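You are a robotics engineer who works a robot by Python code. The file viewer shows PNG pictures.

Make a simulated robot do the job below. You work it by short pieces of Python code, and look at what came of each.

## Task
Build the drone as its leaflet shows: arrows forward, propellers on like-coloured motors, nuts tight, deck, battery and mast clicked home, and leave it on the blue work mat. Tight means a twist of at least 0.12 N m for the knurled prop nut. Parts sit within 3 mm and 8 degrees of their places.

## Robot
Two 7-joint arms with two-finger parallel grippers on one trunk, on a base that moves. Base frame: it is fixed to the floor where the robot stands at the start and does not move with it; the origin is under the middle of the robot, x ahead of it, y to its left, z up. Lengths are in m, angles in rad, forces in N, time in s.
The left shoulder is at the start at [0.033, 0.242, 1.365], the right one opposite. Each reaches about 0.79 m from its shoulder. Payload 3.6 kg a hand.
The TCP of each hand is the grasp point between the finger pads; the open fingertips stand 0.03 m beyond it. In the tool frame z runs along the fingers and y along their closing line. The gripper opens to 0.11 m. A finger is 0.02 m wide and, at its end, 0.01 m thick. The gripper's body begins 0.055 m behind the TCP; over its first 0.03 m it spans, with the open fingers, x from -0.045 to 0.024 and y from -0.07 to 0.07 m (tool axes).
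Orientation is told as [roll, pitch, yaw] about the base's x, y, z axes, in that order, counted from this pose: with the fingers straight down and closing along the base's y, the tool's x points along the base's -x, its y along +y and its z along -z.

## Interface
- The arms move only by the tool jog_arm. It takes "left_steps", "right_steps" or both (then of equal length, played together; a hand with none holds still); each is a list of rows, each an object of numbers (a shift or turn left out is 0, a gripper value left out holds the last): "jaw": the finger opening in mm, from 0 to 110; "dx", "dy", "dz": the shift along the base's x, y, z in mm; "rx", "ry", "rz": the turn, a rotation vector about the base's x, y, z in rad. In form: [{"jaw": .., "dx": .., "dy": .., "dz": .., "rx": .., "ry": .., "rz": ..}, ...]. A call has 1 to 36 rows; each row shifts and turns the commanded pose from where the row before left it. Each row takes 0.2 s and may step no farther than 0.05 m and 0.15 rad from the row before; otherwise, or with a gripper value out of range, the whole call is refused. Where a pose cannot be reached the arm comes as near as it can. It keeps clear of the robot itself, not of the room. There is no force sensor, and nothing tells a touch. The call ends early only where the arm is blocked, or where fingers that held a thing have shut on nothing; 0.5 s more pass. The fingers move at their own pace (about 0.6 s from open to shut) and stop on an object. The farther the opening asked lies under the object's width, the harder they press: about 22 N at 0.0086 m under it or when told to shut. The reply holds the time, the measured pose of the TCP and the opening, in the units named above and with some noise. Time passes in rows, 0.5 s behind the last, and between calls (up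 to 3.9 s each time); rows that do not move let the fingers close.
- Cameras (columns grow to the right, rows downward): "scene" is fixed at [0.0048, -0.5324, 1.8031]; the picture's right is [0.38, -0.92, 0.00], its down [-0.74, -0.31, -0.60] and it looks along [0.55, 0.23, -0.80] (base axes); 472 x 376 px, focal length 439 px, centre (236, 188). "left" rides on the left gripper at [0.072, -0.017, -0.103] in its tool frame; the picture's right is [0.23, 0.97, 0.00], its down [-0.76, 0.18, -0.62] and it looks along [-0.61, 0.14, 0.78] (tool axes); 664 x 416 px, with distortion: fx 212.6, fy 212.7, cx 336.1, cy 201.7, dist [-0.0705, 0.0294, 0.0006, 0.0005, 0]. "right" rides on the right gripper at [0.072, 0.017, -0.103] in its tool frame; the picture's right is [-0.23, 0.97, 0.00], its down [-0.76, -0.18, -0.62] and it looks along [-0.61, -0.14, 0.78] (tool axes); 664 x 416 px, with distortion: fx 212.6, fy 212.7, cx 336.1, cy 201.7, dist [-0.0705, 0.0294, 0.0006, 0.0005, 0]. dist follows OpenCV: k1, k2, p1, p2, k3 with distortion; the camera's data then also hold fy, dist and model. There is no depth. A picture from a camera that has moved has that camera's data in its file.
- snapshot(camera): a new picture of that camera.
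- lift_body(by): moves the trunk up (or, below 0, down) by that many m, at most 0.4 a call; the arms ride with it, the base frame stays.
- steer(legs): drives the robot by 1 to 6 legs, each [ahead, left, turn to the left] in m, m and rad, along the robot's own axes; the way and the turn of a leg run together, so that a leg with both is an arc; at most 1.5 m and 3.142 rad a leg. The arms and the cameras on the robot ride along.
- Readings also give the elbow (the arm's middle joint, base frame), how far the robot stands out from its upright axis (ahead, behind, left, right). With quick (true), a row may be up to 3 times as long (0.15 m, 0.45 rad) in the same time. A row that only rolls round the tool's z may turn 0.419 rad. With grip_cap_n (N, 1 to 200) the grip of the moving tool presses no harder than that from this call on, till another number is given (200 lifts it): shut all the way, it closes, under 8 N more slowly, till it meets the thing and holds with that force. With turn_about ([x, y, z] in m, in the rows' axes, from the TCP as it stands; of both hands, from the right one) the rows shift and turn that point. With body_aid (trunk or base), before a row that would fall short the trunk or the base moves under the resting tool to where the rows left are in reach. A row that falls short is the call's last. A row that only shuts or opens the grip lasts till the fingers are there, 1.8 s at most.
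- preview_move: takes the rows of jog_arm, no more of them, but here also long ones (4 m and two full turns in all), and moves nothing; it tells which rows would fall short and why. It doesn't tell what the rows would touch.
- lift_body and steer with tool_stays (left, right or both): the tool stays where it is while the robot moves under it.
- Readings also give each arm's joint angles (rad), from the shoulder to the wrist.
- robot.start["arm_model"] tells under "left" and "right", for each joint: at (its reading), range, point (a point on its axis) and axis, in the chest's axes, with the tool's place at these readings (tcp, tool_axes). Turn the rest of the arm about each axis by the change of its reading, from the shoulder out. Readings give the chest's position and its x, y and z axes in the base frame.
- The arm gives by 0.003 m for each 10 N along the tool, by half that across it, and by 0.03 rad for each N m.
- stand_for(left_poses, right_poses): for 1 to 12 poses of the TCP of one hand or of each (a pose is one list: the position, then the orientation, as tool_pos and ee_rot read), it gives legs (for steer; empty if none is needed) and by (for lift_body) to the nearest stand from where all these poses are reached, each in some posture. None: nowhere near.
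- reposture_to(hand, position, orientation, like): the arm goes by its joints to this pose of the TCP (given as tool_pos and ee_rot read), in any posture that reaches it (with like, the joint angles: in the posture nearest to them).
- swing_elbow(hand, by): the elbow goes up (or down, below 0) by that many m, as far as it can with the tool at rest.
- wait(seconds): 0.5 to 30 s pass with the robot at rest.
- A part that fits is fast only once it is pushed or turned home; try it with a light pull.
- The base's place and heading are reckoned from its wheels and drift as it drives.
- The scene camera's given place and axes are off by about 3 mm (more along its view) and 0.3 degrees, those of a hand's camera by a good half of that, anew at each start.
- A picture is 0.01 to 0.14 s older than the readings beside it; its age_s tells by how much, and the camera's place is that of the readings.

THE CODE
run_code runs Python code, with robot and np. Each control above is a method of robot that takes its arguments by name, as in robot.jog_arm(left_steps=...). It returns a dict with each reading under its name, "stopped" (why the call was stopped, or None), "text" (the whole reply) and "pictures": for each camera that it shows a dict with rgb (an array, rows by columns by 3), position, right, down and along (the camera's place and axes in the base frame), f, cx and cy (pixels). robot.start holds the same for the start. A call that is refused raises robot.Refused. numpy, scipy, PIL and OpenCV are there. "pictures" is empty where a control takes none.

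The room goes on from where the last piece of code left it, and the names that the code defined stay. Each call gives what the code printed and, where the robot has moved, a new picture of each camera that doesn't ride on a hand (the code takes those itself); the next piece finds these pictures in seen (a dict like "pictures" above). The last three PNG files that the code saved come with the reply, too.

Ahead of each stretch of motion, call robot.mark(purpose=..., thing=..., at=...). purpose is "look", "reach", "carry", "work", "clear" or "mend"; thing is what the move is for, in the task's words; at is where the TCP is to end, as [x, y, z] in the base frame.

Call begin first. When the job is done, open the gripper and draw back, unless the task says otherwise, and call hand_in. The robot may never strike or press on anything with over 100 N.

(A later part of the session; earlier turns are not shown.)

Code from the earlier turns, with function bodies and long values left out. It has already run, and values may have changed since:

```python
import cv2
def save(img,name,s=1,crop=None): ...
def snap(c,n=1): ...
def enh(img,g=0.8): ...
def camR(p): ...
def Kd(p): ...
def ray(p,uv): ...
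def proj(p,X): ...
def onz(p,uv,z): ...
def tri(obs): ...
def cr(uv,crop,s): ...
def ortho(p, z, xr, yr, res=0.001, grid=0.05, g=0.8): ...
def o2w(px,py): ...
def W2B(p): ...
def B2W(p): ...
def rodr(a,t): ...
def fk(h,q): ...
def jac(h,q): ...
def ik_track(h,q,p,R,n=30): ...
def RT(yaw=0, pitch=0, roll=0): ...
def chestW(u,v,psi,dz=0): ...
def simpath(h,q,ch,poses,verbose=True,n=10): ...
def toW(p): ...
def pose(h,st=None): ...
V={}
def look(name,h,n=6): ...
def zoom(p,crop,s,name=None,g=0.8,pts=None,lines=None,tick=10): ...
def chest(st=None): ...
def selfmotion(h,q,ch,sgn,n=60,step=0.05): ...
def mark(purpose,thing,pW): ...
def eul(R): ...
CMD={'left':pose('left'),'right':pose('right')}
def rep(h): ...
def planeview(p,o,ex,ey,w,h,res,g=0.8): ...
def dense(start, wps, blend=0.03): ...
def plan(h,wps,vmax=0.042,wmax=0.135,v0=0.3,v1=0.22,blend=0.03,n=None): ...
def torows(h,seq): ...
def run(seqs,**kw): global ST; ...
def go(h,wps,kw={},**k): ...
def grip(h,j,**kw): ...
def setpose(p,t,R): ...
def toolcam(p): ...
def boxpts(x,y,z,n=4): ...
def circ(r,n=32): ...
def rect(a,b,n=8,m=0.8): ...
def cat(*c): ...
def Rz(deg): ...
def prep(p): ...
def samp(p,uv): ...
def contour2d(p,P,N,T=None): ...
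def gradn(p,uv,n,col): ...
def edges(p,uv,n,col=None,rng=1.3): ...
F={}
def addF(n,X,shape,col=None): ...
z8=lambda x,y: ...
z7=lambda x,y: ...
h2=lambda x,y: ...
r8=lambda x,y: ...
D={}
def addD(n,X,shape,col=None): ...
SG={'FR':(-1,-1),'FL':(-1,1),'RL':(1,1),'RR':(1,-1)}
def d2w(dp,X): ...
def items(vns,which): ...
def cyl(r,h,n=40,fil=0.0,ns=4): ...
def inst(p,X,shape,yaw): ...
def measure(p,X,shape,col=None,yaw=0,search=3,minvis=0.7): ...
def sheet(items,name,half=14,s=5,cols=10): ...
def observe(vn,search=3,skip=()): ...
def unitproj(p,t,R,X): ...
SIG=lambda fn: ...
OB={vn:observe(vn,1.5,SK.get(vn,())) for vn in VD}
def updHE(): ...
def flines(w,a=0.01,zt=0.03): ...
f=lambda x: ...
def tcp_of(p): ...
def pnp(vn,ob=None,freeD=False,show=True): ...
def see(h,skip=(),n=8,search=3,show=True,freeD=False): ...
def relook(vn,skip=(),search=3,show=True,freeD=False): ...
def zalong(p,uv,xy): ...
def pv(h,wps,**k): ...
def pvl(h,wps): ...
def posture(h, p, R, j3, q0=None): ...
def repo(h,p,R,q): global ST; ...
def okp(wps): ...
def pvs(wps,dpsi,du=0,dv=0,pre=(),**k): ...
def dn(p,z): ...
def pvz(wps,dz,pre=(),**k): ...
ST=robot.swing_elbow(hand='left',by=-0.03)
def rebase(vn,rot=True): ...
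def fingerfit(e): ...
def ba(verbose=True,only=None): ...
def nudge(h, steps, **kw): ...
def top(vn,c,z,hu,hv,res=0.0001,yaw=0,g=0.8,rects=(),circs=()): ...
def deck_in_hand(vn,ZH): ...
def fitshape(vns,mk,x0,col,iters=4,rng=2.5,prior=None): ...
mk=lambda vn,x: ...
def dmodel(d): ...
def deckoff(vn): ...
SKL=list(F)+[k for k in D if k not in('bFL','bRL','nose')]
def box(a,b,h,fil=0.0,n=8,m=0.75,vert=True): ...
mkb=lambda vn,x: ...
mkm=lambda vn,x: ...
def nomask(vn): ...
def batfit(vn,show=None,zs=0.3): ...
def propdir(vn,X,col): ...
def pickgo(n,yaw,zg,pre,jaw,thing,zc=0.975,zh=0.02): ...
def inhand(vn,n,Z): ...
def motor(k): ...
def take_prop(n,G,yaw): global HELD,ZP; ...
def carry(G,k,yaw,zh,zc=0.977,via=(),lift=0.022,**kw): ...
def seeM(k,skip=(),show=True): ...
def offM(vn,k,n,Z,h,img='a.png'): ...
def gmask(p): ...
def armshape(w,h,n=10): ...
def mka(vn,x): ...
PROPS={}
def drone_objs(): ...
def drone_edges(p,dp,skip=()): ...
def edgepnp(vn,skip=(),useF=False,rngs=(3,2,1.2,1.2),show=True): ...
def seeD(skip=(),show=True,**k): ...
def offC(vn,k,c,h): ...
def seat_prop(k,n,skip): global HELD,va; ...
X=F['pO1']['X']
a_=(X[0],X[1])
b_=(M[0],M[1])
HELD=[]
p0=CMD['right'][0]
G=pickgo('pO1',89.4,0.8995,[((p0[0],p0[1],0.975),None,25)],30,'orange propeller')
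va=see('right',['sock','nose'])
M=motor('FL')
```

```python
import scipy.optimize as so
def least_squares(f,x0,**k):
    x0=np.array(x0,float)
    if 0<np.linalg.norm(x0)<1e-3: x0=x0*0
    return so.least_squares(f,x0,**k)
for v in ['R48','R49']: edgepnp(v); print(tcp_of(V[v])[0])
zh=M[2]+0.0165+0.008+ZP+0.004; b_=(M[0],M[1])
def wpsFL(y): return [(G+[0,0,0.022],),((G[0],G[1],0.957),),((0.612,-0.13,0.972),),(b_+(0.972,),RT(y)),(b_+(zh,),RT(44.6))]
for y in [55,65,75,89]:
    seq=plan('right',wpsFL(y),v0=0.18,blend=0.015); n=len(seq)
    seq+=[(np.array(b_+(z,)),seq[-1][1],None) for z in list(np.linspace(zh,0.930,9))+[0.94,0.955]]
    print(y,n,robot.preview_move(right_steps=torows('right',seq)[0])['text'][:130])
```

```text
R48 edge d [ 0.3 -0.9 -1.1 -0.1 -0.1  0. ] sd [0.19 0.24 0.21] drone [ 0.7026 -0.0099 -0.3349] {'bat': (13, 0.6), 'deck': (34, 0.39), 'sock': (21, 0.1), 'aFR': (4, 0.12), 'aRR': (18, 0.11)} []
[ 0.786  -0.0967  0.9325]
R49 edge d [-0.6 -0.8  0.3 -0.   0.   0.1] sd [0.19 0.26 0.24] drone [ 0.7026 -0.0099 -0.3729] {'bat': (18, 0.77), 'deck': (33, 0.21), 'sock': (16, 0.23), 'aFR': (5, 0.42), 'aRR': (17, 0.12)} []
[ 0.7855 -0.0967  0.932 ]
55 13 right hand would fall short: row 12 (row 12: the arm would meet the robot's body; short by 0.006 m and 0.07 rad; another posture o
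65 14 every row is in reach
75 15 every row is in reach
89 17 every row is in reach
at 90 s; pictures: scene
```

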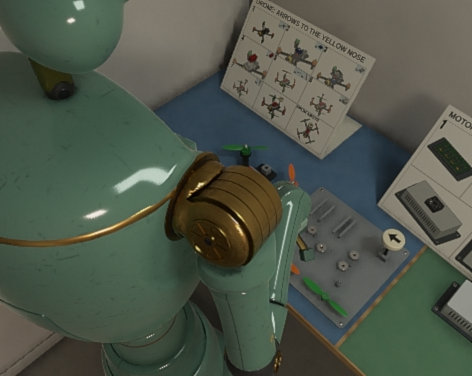

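```python
mark('carry','orange propeller',M+[0,0,0.008+ZP])
go('right',wpsFL(75),v0=0.18,blend=0.015)
va=seeD(['sock','bRR','bRL']); o=offM(va,'FL','pO1',ZP,0.007)
zoom(va,(0,0,664,330),2,'b.png',pts=V[va]['es'],tick=0)
```

```text
15 rows right t=93.2 stop None p [0.6172 0.0745 0.9545] err mm [-0.7 -1.2  1. ] rot err mrad [ 0.7 -0.7 -1.3] w 0.0151
   q [0.354, -0.126, -0.857, 1.688, 2.238, 2.609, 2.471] elbow [ 0.508 -0.176  1.056] chest z 1.3448
R52 edge d [-0.2  0.3 -0.9  0.  -0.1  0.1] sd [0.2  0.21 0.27] drone [ 0.7026 -0.0099 -0.4016] {'bat': (24, 0.49), 'deck': (31, 0.19), 'nose': (26, 0.13), 'sock': (11, 0.4), 'bFR': (22, 0.32), 'aFR': (19, 0.27), 'bFL': (12, 0.15), 'aFL': (9, 0.41), 'aRL': (15, 0.13), 'bRR': (30, 0.43), 'aRR': (8, 0.13)} []
tcp [0.6181 0.075  0.9537] vis-cmd [ 0.3 -0.7  0.1] in hand [-0.07 -0.21 22.68] q 0.43 shaft-hole [-0.27  0.97] bottom over bell 21.62
at 93 s; pictures: scene, a.png, b.png
```

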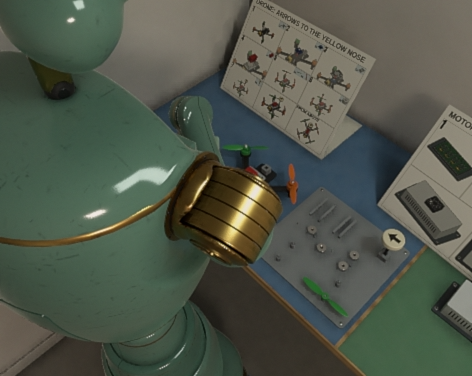

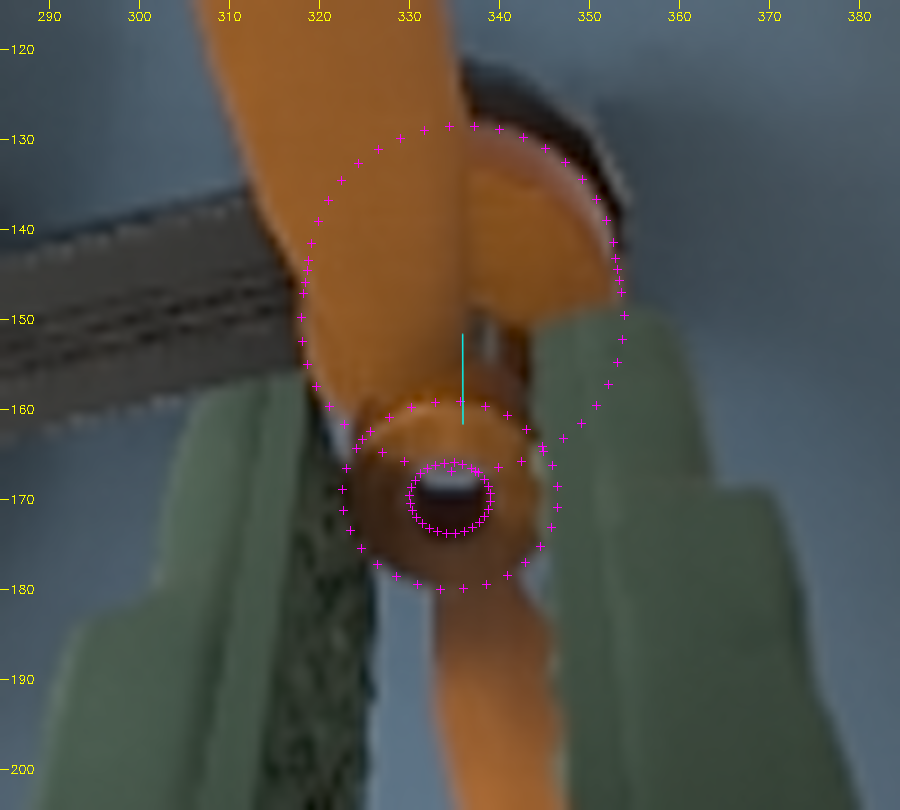

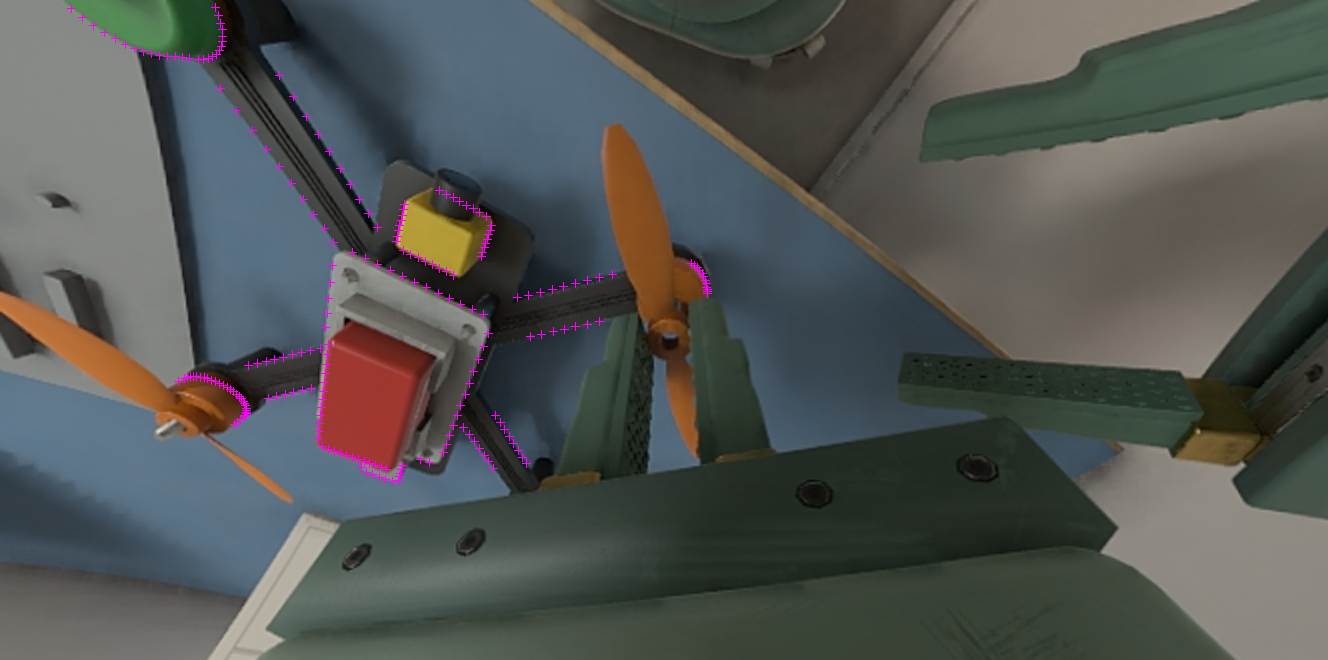

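```python
ok=seat_prop('FL','pO1',['sock','bRR','bRL'])
vl=see('left',SKL+['nose','bat'],show=False); save(zoom(vl,(280,105,400,185),9)[::-1,::-1],'c.png')
assert ok
p0=CMD['right'][0]
G=pickgo('pG2',89.3,0.8995,[((p0[0],p0[1],0.972),None,25),((0.615,-0.1,0.972),RT(80),30)],30,'green propeller')
va=see('right',['sock','nose'])
assert np.linalg.norm(tcp_of(V[va])[0]-CMD['right'][0])<0.003 and 'pG2' in OB[va]
vg=take_prop('pG2',G,89.3)
M=motor('FR'); mark('carry','green propeller',M+[0,0,0.007+ZP])
carry(G,'FR',134.6,M[2]+0.0165+0.007+ZP+0.005,zc=0.968)
va=seeD(['sock','bRR','bRL','bFL']); o=offM(va,'FR','pG2',ZP,0.007,None)
zoom(va,(0,0,664,330),2,'b.png',pts=V[va]['es'],tick=0)
```

```text
R52 tcp [0.6181 0.075  0.9537] vis-cmd [ 0.3 -0.7  0.1] shaft-hole [-0.27  0.97] bottom over bell 21.62
R53 tcp [0.6163 0.0771 0.9502] vis-cmd [-1.2  0.5  0.5] shaft-hole [ 1.46 -1.19] bottom over bell 18.16
R54 tcp [0.6171 0.0751 0.9501] vis-cmd [-1.5 -0.7  0.7] shaft-hole [0.66 0.8 ] bottom over bell 18.03
R55 tcp [0.6182 0.0759 0.9492] vis-cmd [-0.9 -0.5  0. ] shaft-hole [-0.52 -0.1 ] bottom over bell 17.11
R56 tcp [0.6176 0.0753 0.9437] vis-cmd [-1.1 -1.   0.7] shaft-hole [0.17 0.56] bottom over bell 11.69
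R57 tcp [0.618  0.0761 0.9328] vis-cmd [-0.7 -0.2  2.2] shaft-hole [-0.13 -0.12] bottom over bell 0.74
L18 no landmarks
15 rows right t=101.1 stop None p [ 0.6217 -0.3417  0.9213] err mm [-1.2 -1.2  1.8] rot err mrad [10.   0.9 -0.4] w 0.0301
   q [-0.391, 0.25, 0.333, 2.218, 2.656, 2.339, 0.867] elbow [ 0.341 -0.374  1.06 ] chest z 1.3445
R59 d [-1.3  0.1 -0.4 -0.   0.2 -0.1] sd [0.21 0.23 0.32] {'nutC': 0.1, 'nutD': 0.0, 'pG2': 0.1}
  tcp [ 0.6222 -0.3414  0.9198] vis-cmd [-0.7 -0.8  0.3] [ 7.7 -1.5  0.9] 
1 rows right t=103.2 stop None p [ 0.6215 -0.339   0.9019] err mm [-1.4  1.5  2.4] rot err mrad [ 8.   0.9 -0.4] w 0.0154
   q [-0.365, 0.15, 0.365, 2.161, 2.606, 2.279, 0.798] elbow [ 0.341 -0.348  1.049] chest z 1.344
R60 d [-0.8 -0.  -0.3 -0.   0.1  0.1] sd [0.55 0.42 0.56] {'nutC': 0.1, 'nutD': 0.0}
  tcp [ 0.6226 -0.3405  0.8993] vis-cmd [-0.3  0.1 -0.2] [ 9.9 -0.9  0.1] 
hub top below TCP 0.022189791894177135 (array([ 0.0004, -0.0002,  0.0222]), np.float64(0.7344517106224254))
11 rows right t=105.9 stop None p [ 0.6164 -0.0913  0.9533] err mm [-0.2  3.1  0.2] rot err mrad [0.  4.2 1.9] w 0.0151
   q [0.136, 0.316, -0.682, 2.175, 2.306, 2.733, 0.712] elbow [ 0.486 -0.331  1.044] chest z 1.3441
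R61 edge d [ 0.7 -1.5 -0.8 -0.1  0.  -0.2] sd [0.2  0.17 0.19] drone [ 0.7026 -0.0099 -0.3775] {'bat': (12, 0.27), 'deck': (33, 0.2), 'nose': (29, 0.26), 'sock': (44, 0.1), 'bFR': (13, 0.06), 'aFR': (16, 0.2), 'aFL': (9, 0.29), 'bRL': (25, 0.14), 'aRL': (1, 0.16), 'bRR': (20, 0.21), 'aRR': (19, 0.21)} []
tcp [ 0.6159 -0.0936  0.9534] vis-cmd [-0.8  0.7  0.3] in hand [ 0.16 -0.42 22.19] q 0.35 shaft-hole [ 0.64 -1.14] bottom over bell 21.83
at 106 s; pictures: scene, a.png, c.png, b.png
```

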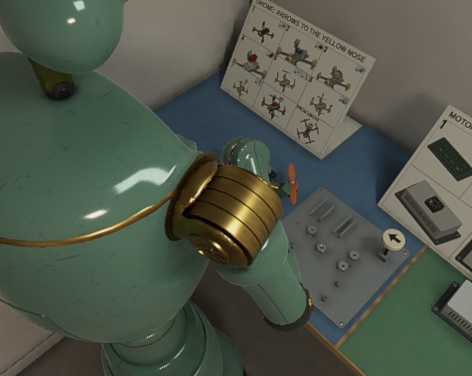

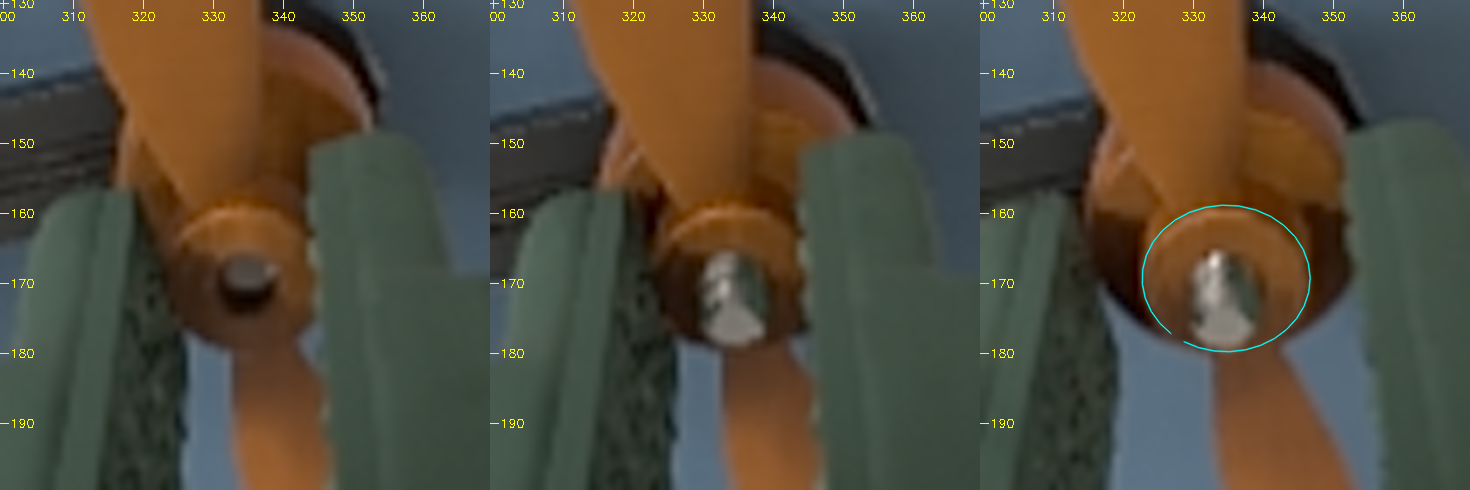

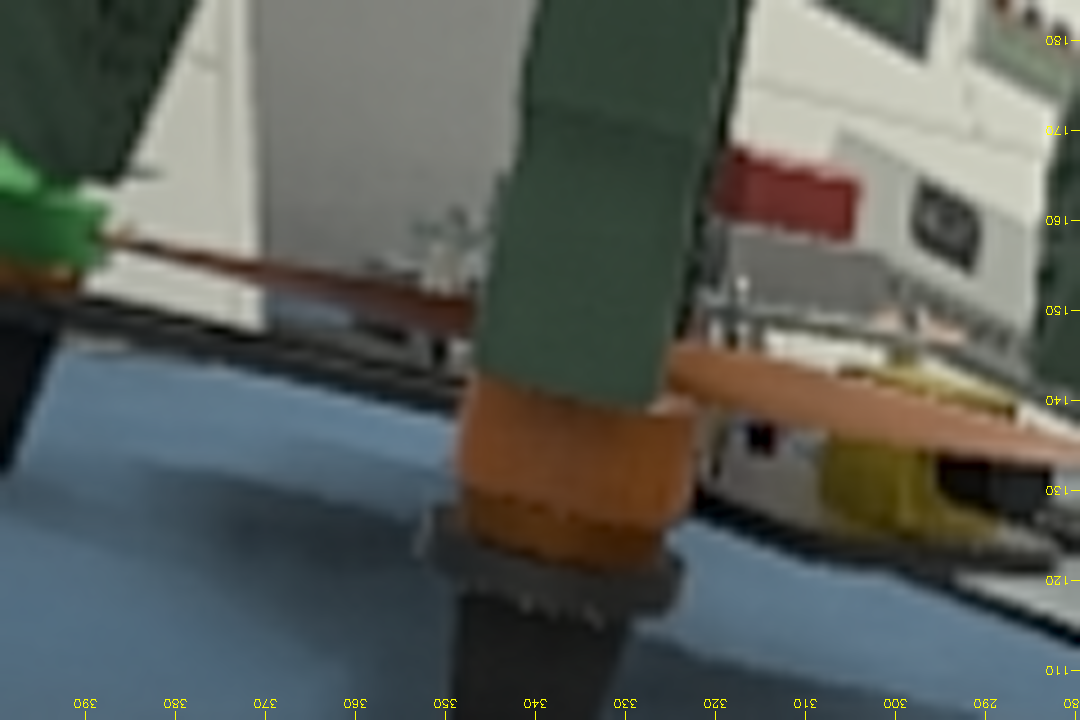

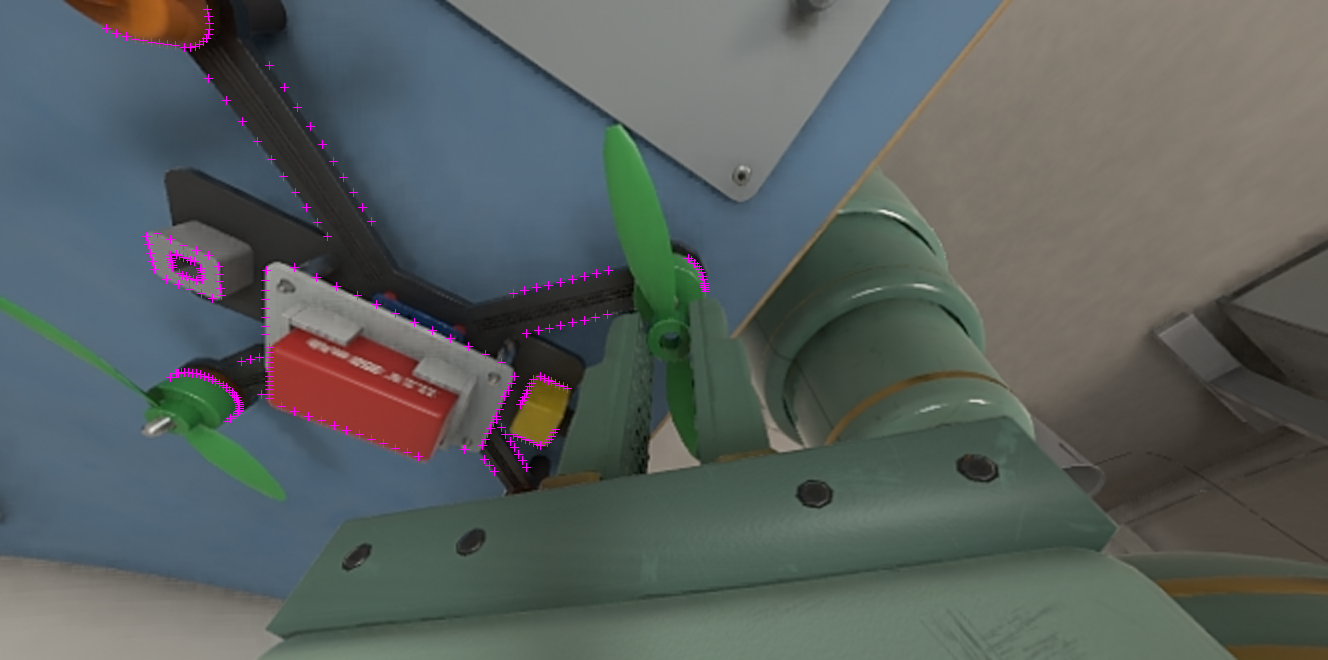

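```python
c=inhand(va,'pG2',ZP)[0]
nudge('right',[(o[0]*.7,o[1]*.7,-2.2),(0,0,-1.8)],quiet=True)
sk=['sock','bRR','bRL','bFL']
va=seeD(sk,show=False)
ok=seat_prop('FR','pG2',sk)
vl=see('left',SKL+['nose','bat'],show=False); edgepnp(vl,skip=['bat','deck','sock','bRR','aRR','aFR','aRL','aFL','bFR'])
print('left tcp',tcp_of(V[vl])[0],CMD['left'][0])
M=motor('FL'); ex=np.array([-1,-1,0])/np.sqrt(2)
def sideview(vn,M,ex,z1,z0,hw,res=0.0001,g=0.7):
    im=np.ascontiguousarray(planeview(vn,np.array([M[0],M[1],z1])-hw*ex,ex,(0,0,-1),2*hw,z1-z0,res,g).astype(np.uint8))
    for z in np.arange(np.ceil(z0*200)/200,z1,0.005):
        r=int((z1-z)/res); cv2.line(im,(0,r),(14,r),(255,255,0),1); cv2.putText(im,'%.3f'%z,(16,r+4),0,0.4,(255,255,0),1); cv2.line(im,(int(hw/res)-4,r),(int(hw/res)+4,r),(255,255,0),1)
    return im
save(sideview(vl,M,ex,0.935,0.845,0.07),'c.png')
```

```text
R62 tcp [ 0.6168 -0.0954  0.9502] vis-cmd [-0.3 -0.3  1.2] shaft-hole [-0.2   0.41] bottom over bell 18.67
R63 tcp [ 0.6173 -0.0948  0.9427] vis-cmd [0.3 0.1 1.3] shaft-hole [-0.81  0.  ] bottom over bell 11.11
R64 no landmarks
R64 no landmarks
R64 tcp [ 0.6168 -0.0947  0.933 ] vis-cmd [-0.1  0.2  3.5] shaft-hole [-0.3  -0.26] bottom over bell 1.41
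R65 no landmarks
R65 no landmarks
L19 edge d [ 0.1  0.5 -1.2  0.2  0.1  0.1] sd [1.04 0.91 0.36] drone [ 0.7026 -0.0099 -0.341 ] {'nose': (15, 0.85), 'bFL': (37, 0.16)} []
left tcp [0.5401 0.1481 0.939 ] [0.5397 0.1483 0.9386]
at 109 s; pictures: scene, a.png, c.png
```

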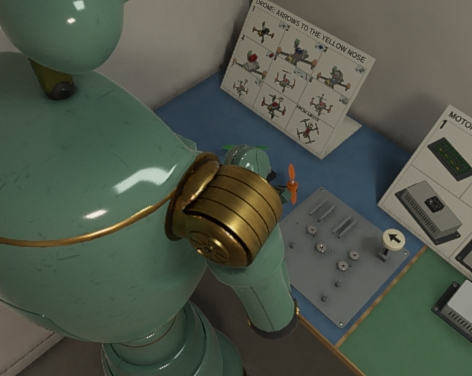

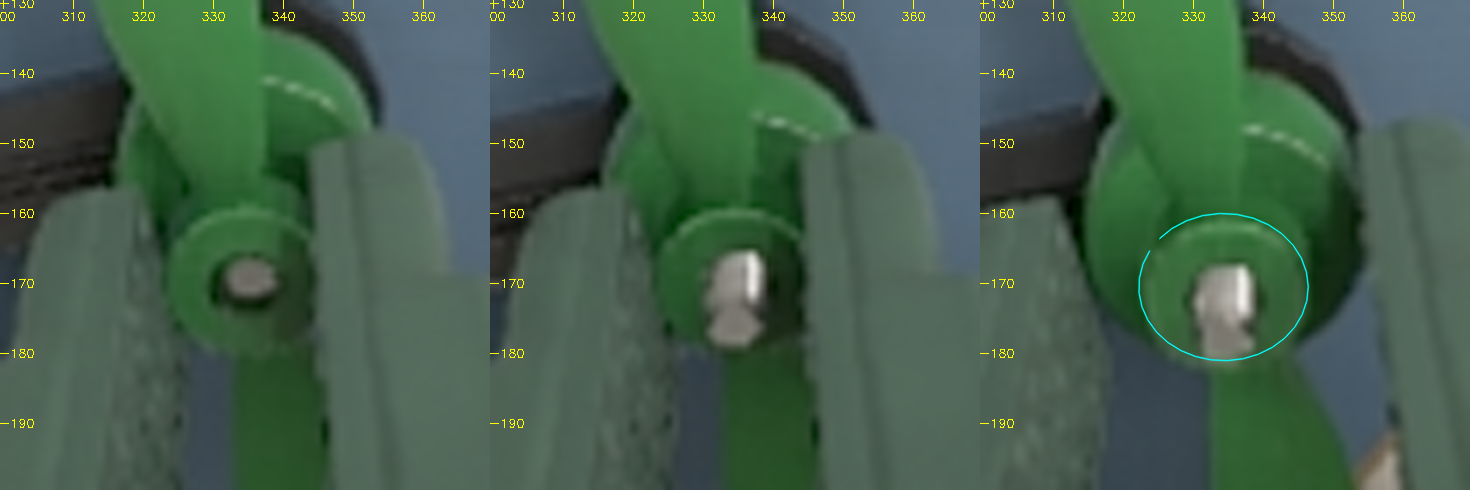

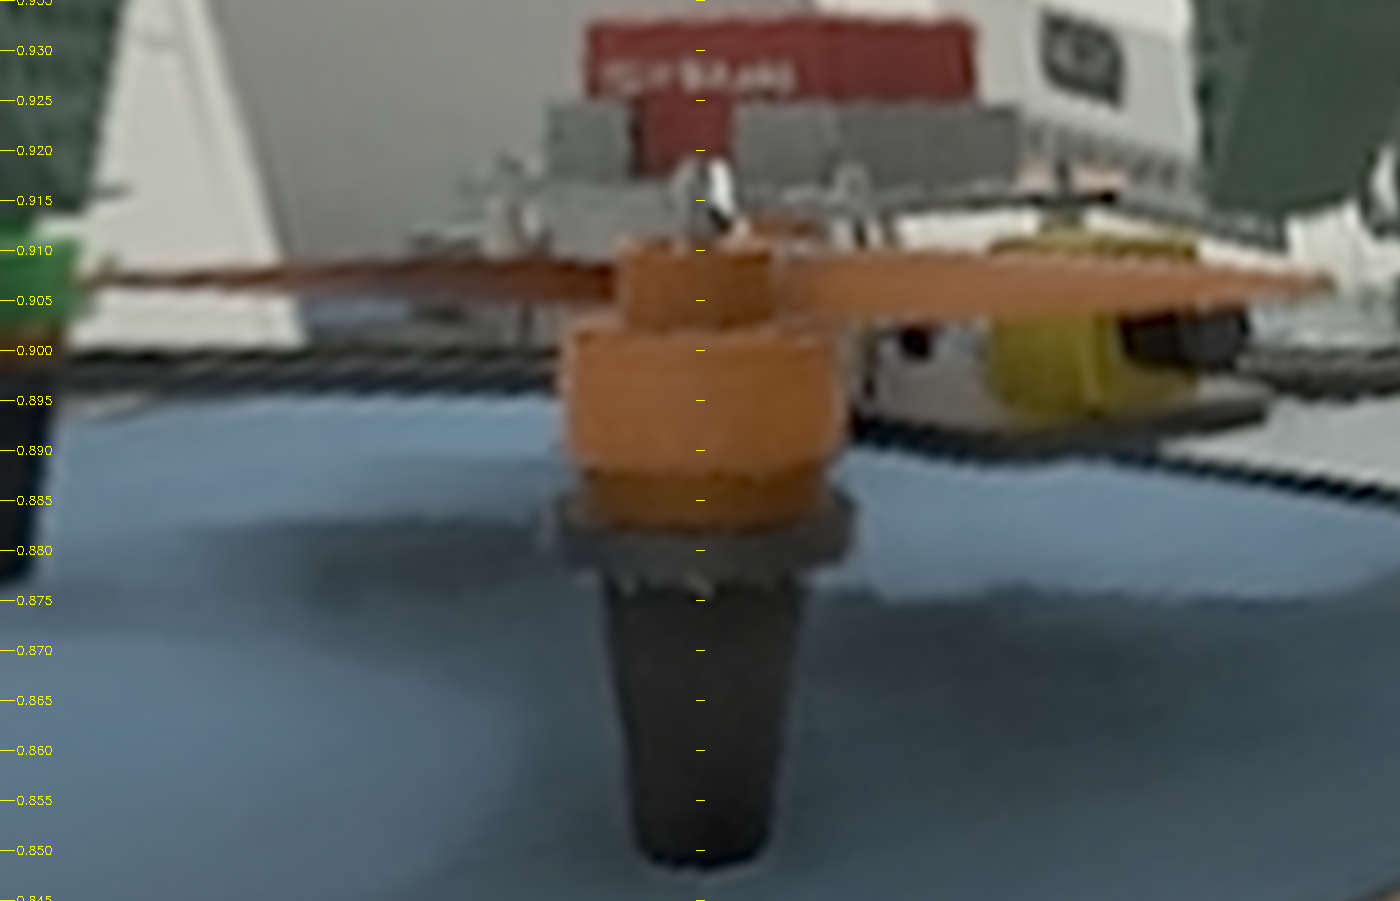

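```python
edgepnp('R64',show=False)
for n,obs in {'pin by A':[('R19',h2(875,166)),('R35',h2(515,281)),('R11',h2(880,358))],'pin by B':[('R35',h2(443,128)),('R11',h2(890,213)),('R27',h2(880,327))],'pin by C':[('R27',h2(887,192)),('R10',h2(814,12)),('R1',r8(437,207))],'pin left':[('R19',h2(868,303)),('R44',h2(582,41))]}.items():
    print(n,*tri([(V[a],b) for a,b in obs]))
for k in SG:
    M=motor(k); b_=(M[0],M[1]); res=[]
    for y0,y1 in [(330,30),(330,0),(350,40)]:
        res.append(pvz([(b_+(.948,),RT((y0+y1)/2)),(b_+(.945,),RT(y1))],0,pre=[((0.72,-0.25,.96),RT(220)),((0.72,-0.25,.9),RT(317)),(b_+(.972,),RT(y0)),(b_+(.95,),RT(y0))],wmax=0.4))
    print(k,res)
save(np.hstack([top('R35',F['nutB']['X'],0.868,.03,.03),top('R35',F['nutA']['X'],0.868,.03,.03)]),'a.png')
```

```text
pin by A [ 0.7339 -0.2214  0.8574] [-0.0677  0.3749 -0.079  -0.7199  0.1336  0.2892]
pin by B [ 0.7332 -0.2762  0.8579] [ 0.1479 -0.669   0.2222  0.5547 -0.5316  0.1015]
pin by C [ 0.7322 -0.3313  0.8566] [ 0.7805 -0.2642 -0.8022  0.3832 -0.3209 -0.081 ]
pin left [ 0.7343 -0.1667  0.8566] [-0.0062  0.0043  0.0002 -0.0054]
FR ['ok', 'ok', 'ok']
FL ['ok', "X(21: row 20, 21 (row 20: the arm would meet the robot's body; short by 0.0 m and )", 'ok']
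RL ['ok', "X(21: row 20, 21 (row 20: the arm would meet the robot's body; short by 0.0 m and )", 'ok']
RR ['ok', 'ok', 'ok']
at 109 s; pictures: scene, a.png
```

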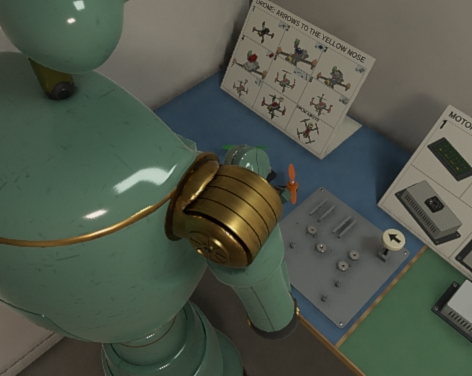

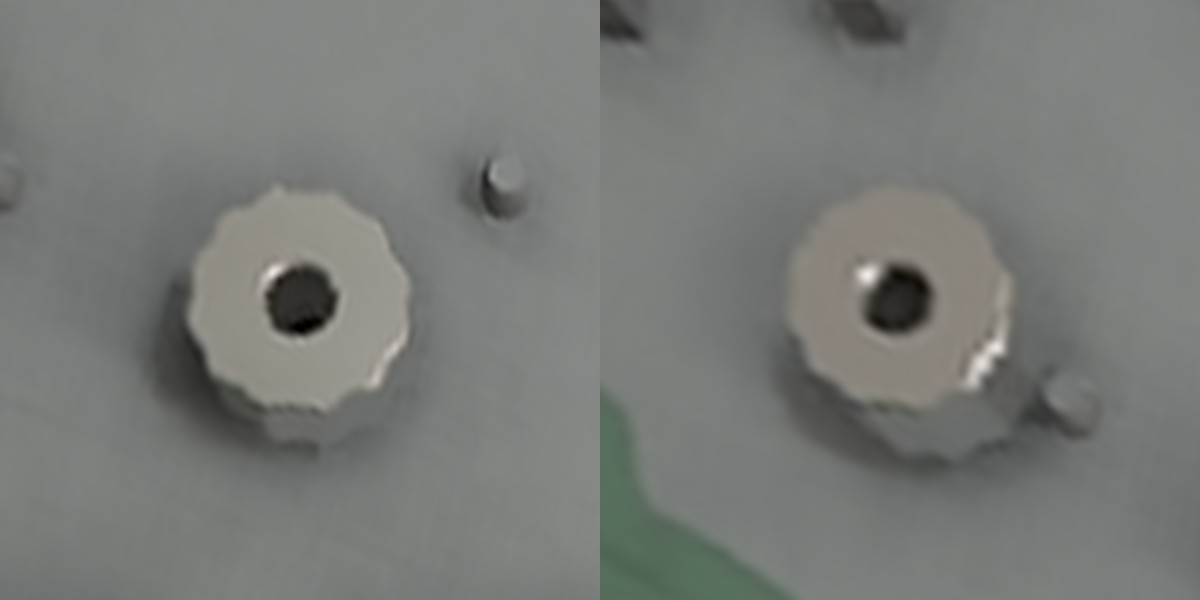

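```python
def take_nut(n,G,yaw):
    global ZN,HELD
    t=tcp_of(V[va])[0]; e=t-CMD['right'][0]; assert np.linalg.norm(e)<0.004 and n in OB[va]
    CMD['right']=(CMD['right'][0]+0.6*e,CMD['right'][1])
    go('right',[(G,RT(yaw),32)],vmax=0.014,kw=dict(quiet=True))
    v0=see('right',list(D),show=False)
    grip('right',12,quiet=True)
    vg=see('right',list(D)+[n]); ZN=tcp_of(V[vg])[0][2]-F[n]['X'][2]
    print('width',ST['right_width'],'nut top below TCP',ZN,tcp_of(V[v0])[0][2]-F[n]['X'][2],inhand(vg,n,ZN))
    assert 0.018<ST['right_width']<0.024
    F[n]['gone']=True
    HELD=[np.r_[circ(.0112)[0]+[0,0,ZN],circ(.0112)[0]+[0,0,ZN+.013]]]
    return vg
p0=CMD['right'][0]
G=pickgo('nutA',225,0.889,[((p0[0],p0[1],0.972),None,25)],36,'prop nut',zh=0.022)
va=see('right',list(D))
vg=take_nut('nutA',G,225)
M=motor('FL'); mark('carry','prop nut',M*[1,1,0]+[0,0,0.951])
go('right',[((G[0],G[1],0.965),RT(240)),((0.70,-0.11,0.988),RT(268)),((M[0],M[1],0.986),RT(315)),((M[0],M[1],0.959),RT(325))],v0=0.25,blend=0.02)
va=seeD(list(D)); o=offM(va,'FL','nutA',ZN,0.013)
zoom(va,(0,0,664,330),2,'b.png',pts=V[va]['es'],tick=0)
def seeL():
    vl=see('left',SKL+['nose','bat','bRL'],show=False); edgepnp(vl,skip=['bat','deck','sock','bRR','aRR','aFR','aRL','aFL','bFR','nose'],show=False); return vl
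vl=seeL(); save(sideview(vl,M,ex,0.955,0.88,0.04,0.00008),'c.png')
```

```text
17 rows right t=113.2 stop None p [ 0.7396 -0.2062  0.9116] err mm [0.3 1.5 0.6] rot err mrad [-4.2  8.5 -3.7] w 0.0356
   q [0.134, 0.354, -0.223, 1.848, 2.649, 2.347, -1.087] elbow [ 0.496 -0.351  1.052] chest z 1.3446
R66 d [ 1.  -0.4 -0.3 -0.  -0.1  0. ] sd [0.44 0.31 0.91] {'nutA': 0.0}
  tcp [ 0.7396 -0.2073  0.9118] vis-cmd [0.3 0.4 0.8] [-3.  10.  -3.6] 
R68 no landmarks
R68 no landmarks
  tcp [ 0.7398 -0.2051  0.8896] vis-cmd [0.5 2.5 0.6] [-2.1  8.3 -3. ] 
width 0.0221 nut top below TCP 0.021611428907988617 0.022163860330351115 (array([-0.0012, -0.0004,  0.0216]), np.float64(0.6061334499399412))
16 rows right t=118.4 stop None p [0.6168 0.0786 0.9602] err mm [-1.2  2.7  1.2] rot err mrad [-1.7 -2.5  0. ] w 0.0221
   q [0.541, -0.01, -1.058, 1.689, 2.615, 2.491, -2.084] elbow [ 0.561 -0.199  1.077] chest z 1.3446
R69 no landmarks
R69 no landmarks
R69 edge d [ 0.2 -0.4  0.1 -0.  -0.  -0. ] sd [0.5 0.5 0.9] drone [ 0.7026 -0.0099 -0.4082] {'bFR': (4, 0.13), 'bFL': (19, 0.06), 'aFL': (4, 0.88)} []
tcp [0.6177 0.078  0.9599] vis-cmd [-0.3  2.2  0.9] in hand [-1.35 -0.16 21.61] q 0.61 shaft-hole [-0.75 -1.25] bottom over bell 22.89
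at 118 s; pictures: scene, a.png, b.png, c.png
```

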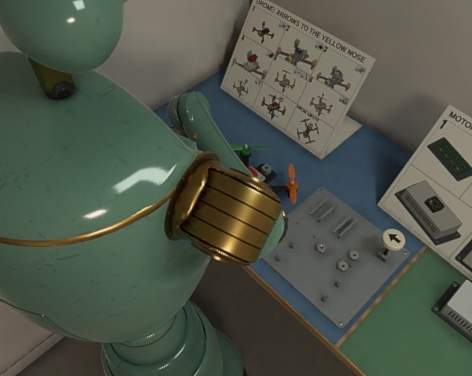

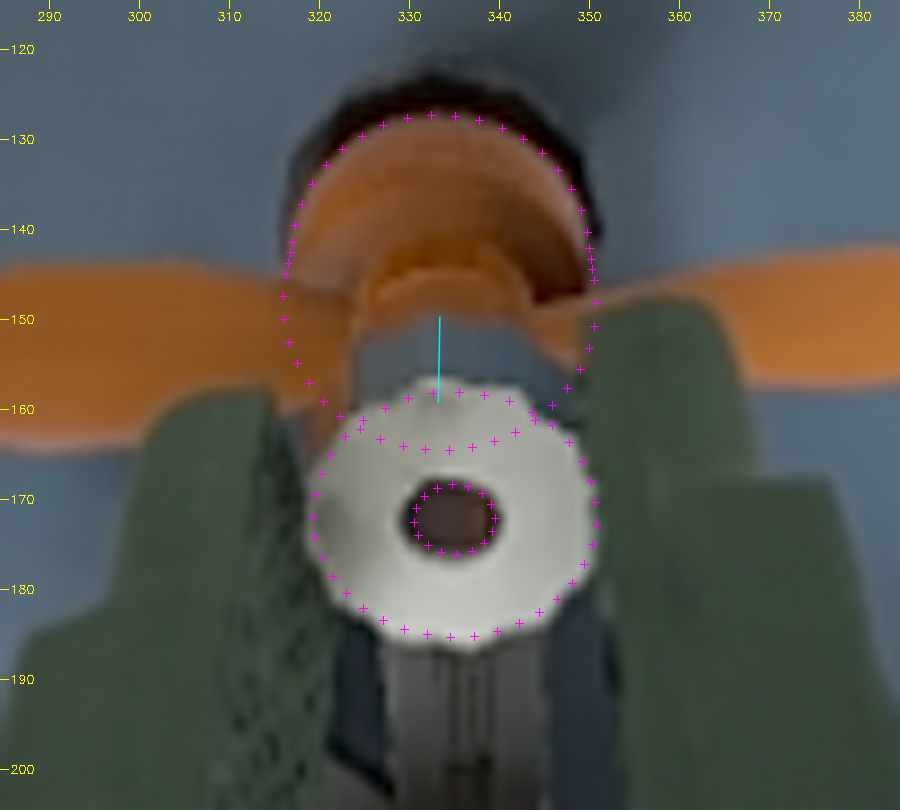

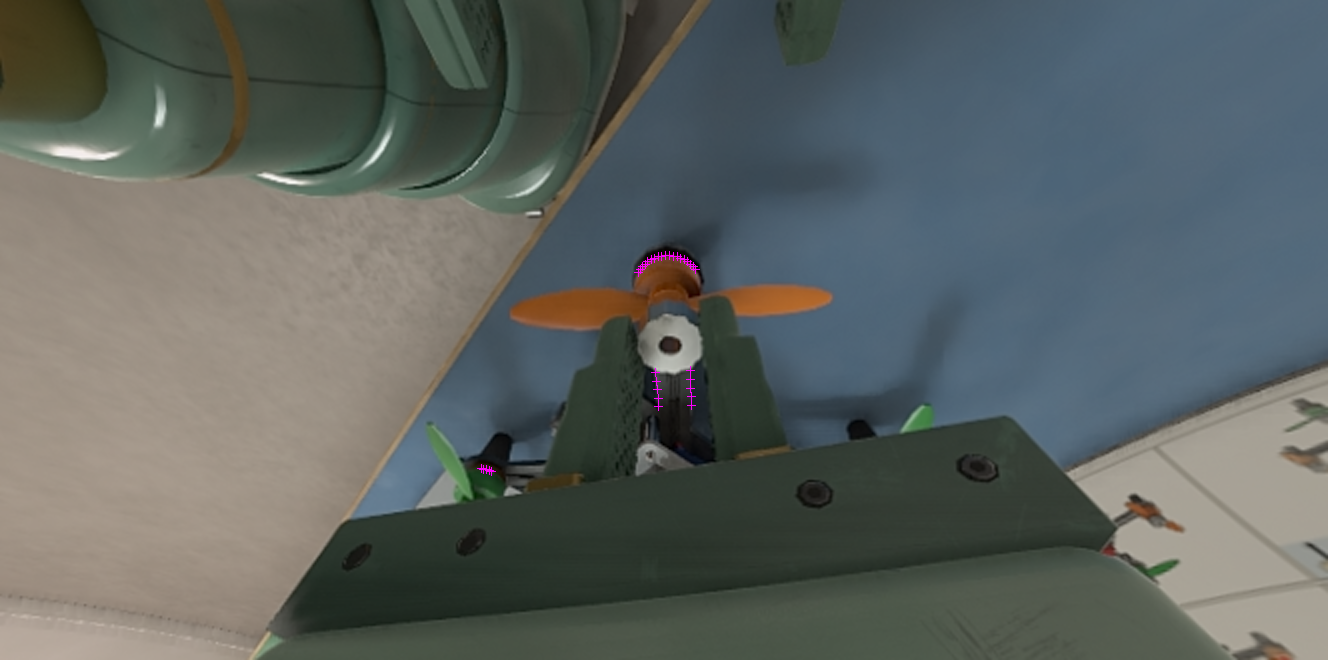

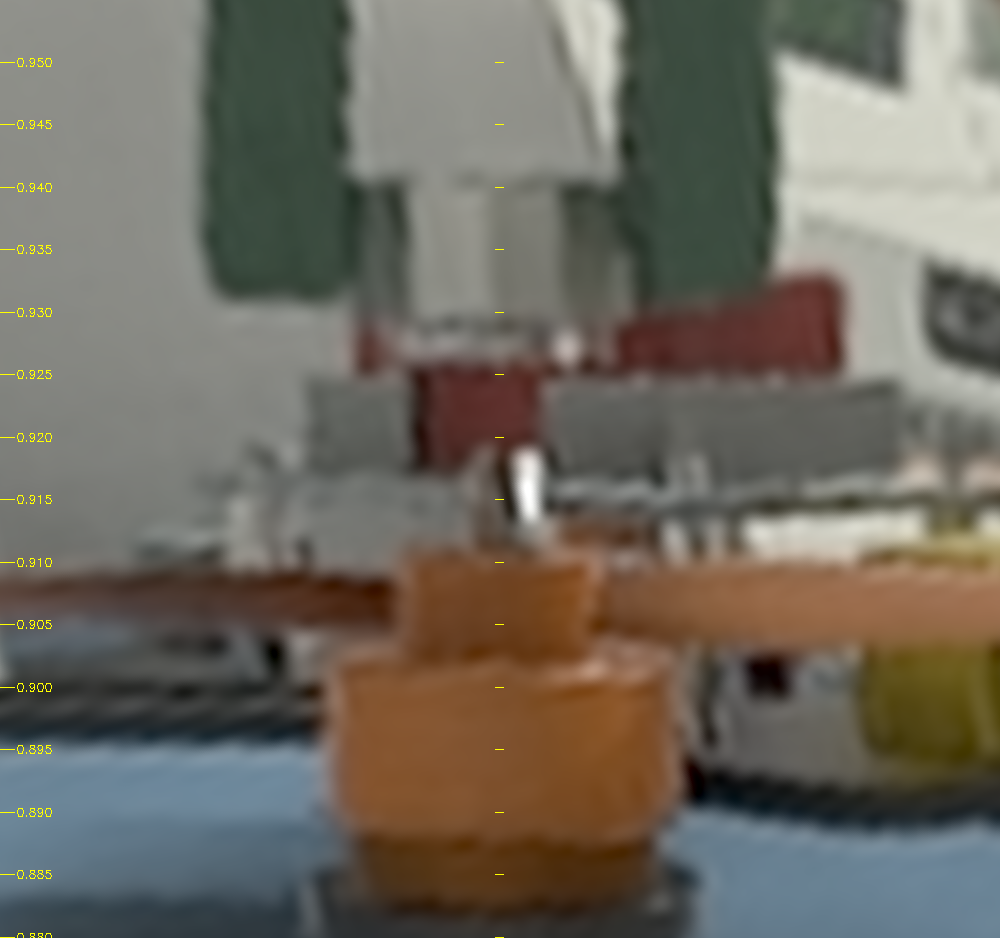

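```python
ZN=0.0211; HN=0.0138
cN=inhand(va,'nutA',ZN)[0]; print(cN)
nudge('right',[(-0.5,-1.1,-3),(0,0,-2.2)],quiet=True)
va=seeD(list(D),show=False); o=offC(va,'FL',cN,HN)
vl=seeL(); a=sideview(vl,M,ex,0.95,0.895,0.025,0.00008)
if np.hypot(o[0],o[1])<0.8:
    nudge('right',[(o[0]*.5,o[1]*.5,-1.5),(0,0,-2),(0,0,-1.5)],quiet=True)
    va=seeD(list(D),show=False); o=offC(va,'FL',cN,HN); print(inhand(va,'nutA',ZN))
    vl=seeL(); a=np.hstack([a,sideview(vl,M,ex,0.95,0.895,0.025,0.00008)])
save(a,'c.png'); zoom(va,(285,115,385,205),7,'a.png',0.7)
```

```text
[-0.001  -0.0001  0.0211]
R70 no landmarks
R70 no landmarks
R70 tcp [0.617  0.0764 0.956 ] vis-cmd [-0.5  1.6  2.2] shaft-hole [0.05 0.06] bottom over bell 18.71
R71 no landmarks
R71 no landmarks
R71 tcp [0.6173 0.0761 0.9493] vis-cmd [-0.2  1.4  0.5] shaft-hole [-0.47  0.2 ] bottom over bell 12.08
(array([-0.001 , -0.0002,  0.0211]), np.float64(0.6657203250421073))
at 121 s; pictures: scene, c.png, a.png
```

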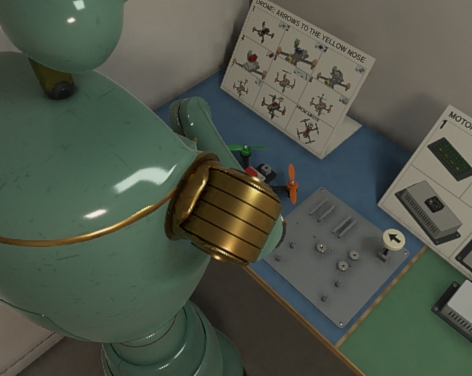

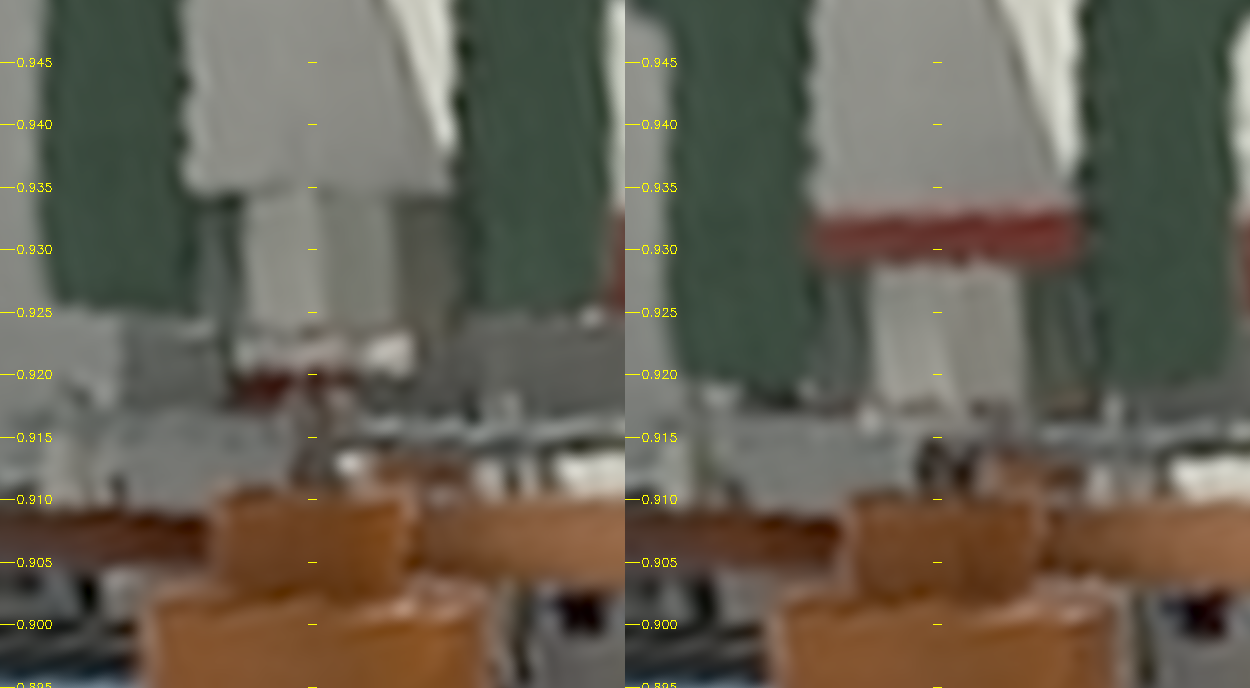

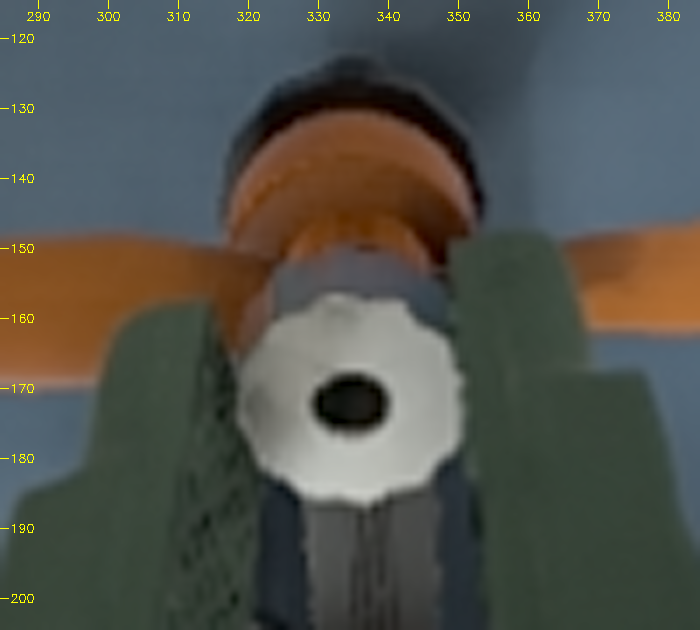

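```python
nudge('right',[(-0.1,0,-1.5),(0,0,-1.0)],quiet=True)
va=seeD(list(D),show=False); o=offC(va,'FL',cN,HN); print(inhand(va,'nutA',ZN))
a=sideview(vl,M,ex,0.95,0.895,0.025,0.00008)
vl=seeL(); save(np.hstack([a,sideview(vl,M,ex,0.95,0.895,0.025,0.00008)]),'c.png')
```

```text
R72 no landmarks
R72 no landmarks
R72 tcp [0.6172 0.076  0.9493] vis-cmd [-0.2  1.3  3. ] shaft-hole [-0.48  0.18] bottom over bell 12.01
(array([-0.001 , -0.0002,  0.0211]), np.float64(0.6663919989063927))
at 121 s; pictures: scene, c.png
```

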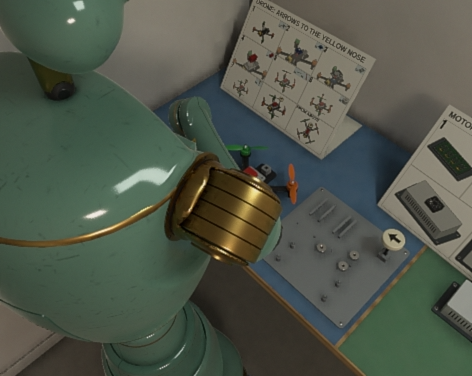

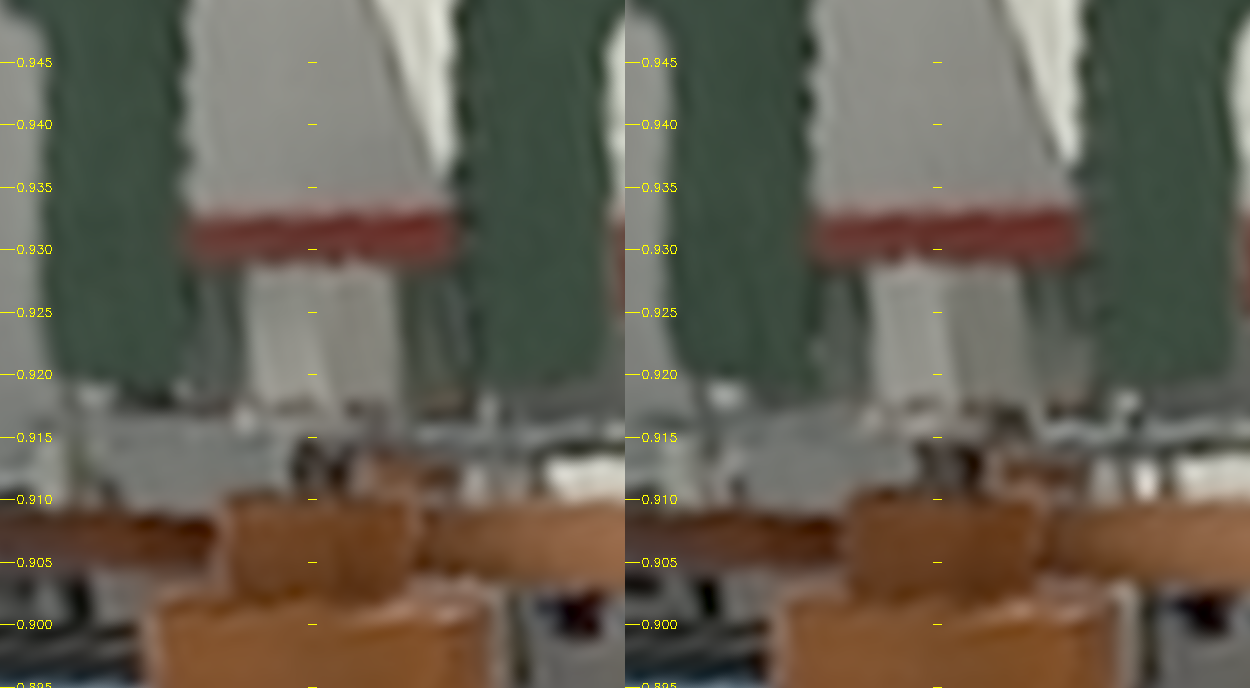

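```python
def yawof(R): return np.degrees(np.arctan2(-R[1,0],-R[0,0]))
def rollseq(deg,c=(0,0),dz=0,wmax=0.41,v0=0.4,v1=0.4,shift=(0,0),start=None):
    p,R=start or CMD['right']; c=np.array([c[0],c[1],0]); A=p+R@c
    prof=lambda N:np.minimum(1,np.minimum(v0+0.4*np.arange(N),v1+0.35*np.arange(N)[::-1]))
    N=1
    while prof(N).sum()*wmax<abs(np.radians(deg)): N+=1
    s=np.cumsum(prof(N)); s/=s[-1]; seq=[]
    for a in s:
        R1=Rz(deg*a)@R; seq.append((A-R1@c+a*np.array([shift[0],shift[1],dz])*1e-3,R1,None))
    return seq
def roll(seq,**kw):
    try: run({'right':seq},**kw)
    except robot.Refused as e:
        print('refused:',e); raise
mark('work','prop nut',M*[1,1,0]+[0,0,0.9453])
roll(rollseq(-280,cN,-0.8))
va=seeD(list(D)); o=offC(va,'FL',cN,HN); print(inhand(va,'nutA',ZN))
vl=seeL(); save(np.hstack([a,sideview(vl,M,ex,0.95,0.895,0.025,0.00008)]),'c.png')
zoom(va,(0,0,664,330),2,'b.png',pts=V[va]['es'],tick=0); zoom(va,(285,115,385,205),7,'a.png',0.7)
```

```text
14 rows right t=124.6 stop None p [0.6175 0.075  0.9476] err mm [0.1 1.5 2.1] rot err mrad [ 7.8 -3.5  0.8] w 0.0221
   q [0.332, -0.129, -0.845, 1.684, 2.251, 2.56, 2.48] elbow [ 0.501 -0.178  1.054] chest z 1.3437
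R73 no landmarks
R73 no landmarks
R73 edge d [ 0.2 -0.4 -1.1  0.   0.   0.1] sd [0.2  0.21 0.26] drone [ 0.7026 -0.0099 -0.3654] {'bat': (24, 0.65), 'deck': (31, 0.22), 'nose': (26, 0.11), 'sock': (10, 0.3), 'bFR': (14, 0.12), 'aFR': (19, 0.22), 'bFL': (8, 0.21), 'aFL': (8, 0.46), 'aRL': (14, 0.04), 'bRR': (28, 0.24), 'aRR': (7, 0.07)} []
R73 tcp [0.6171 0.0754 0.9475] vis-cmd [-0.3  1.9  2. ] shaft-hole [-0.07 -0.4 ] bottom over bell 10.25
(array([-0.0014,  0.    ,  0.0211]), np.float64(0.519336060409232))
at 125 s; pictures: scene, c.png, b.png, a.png
```

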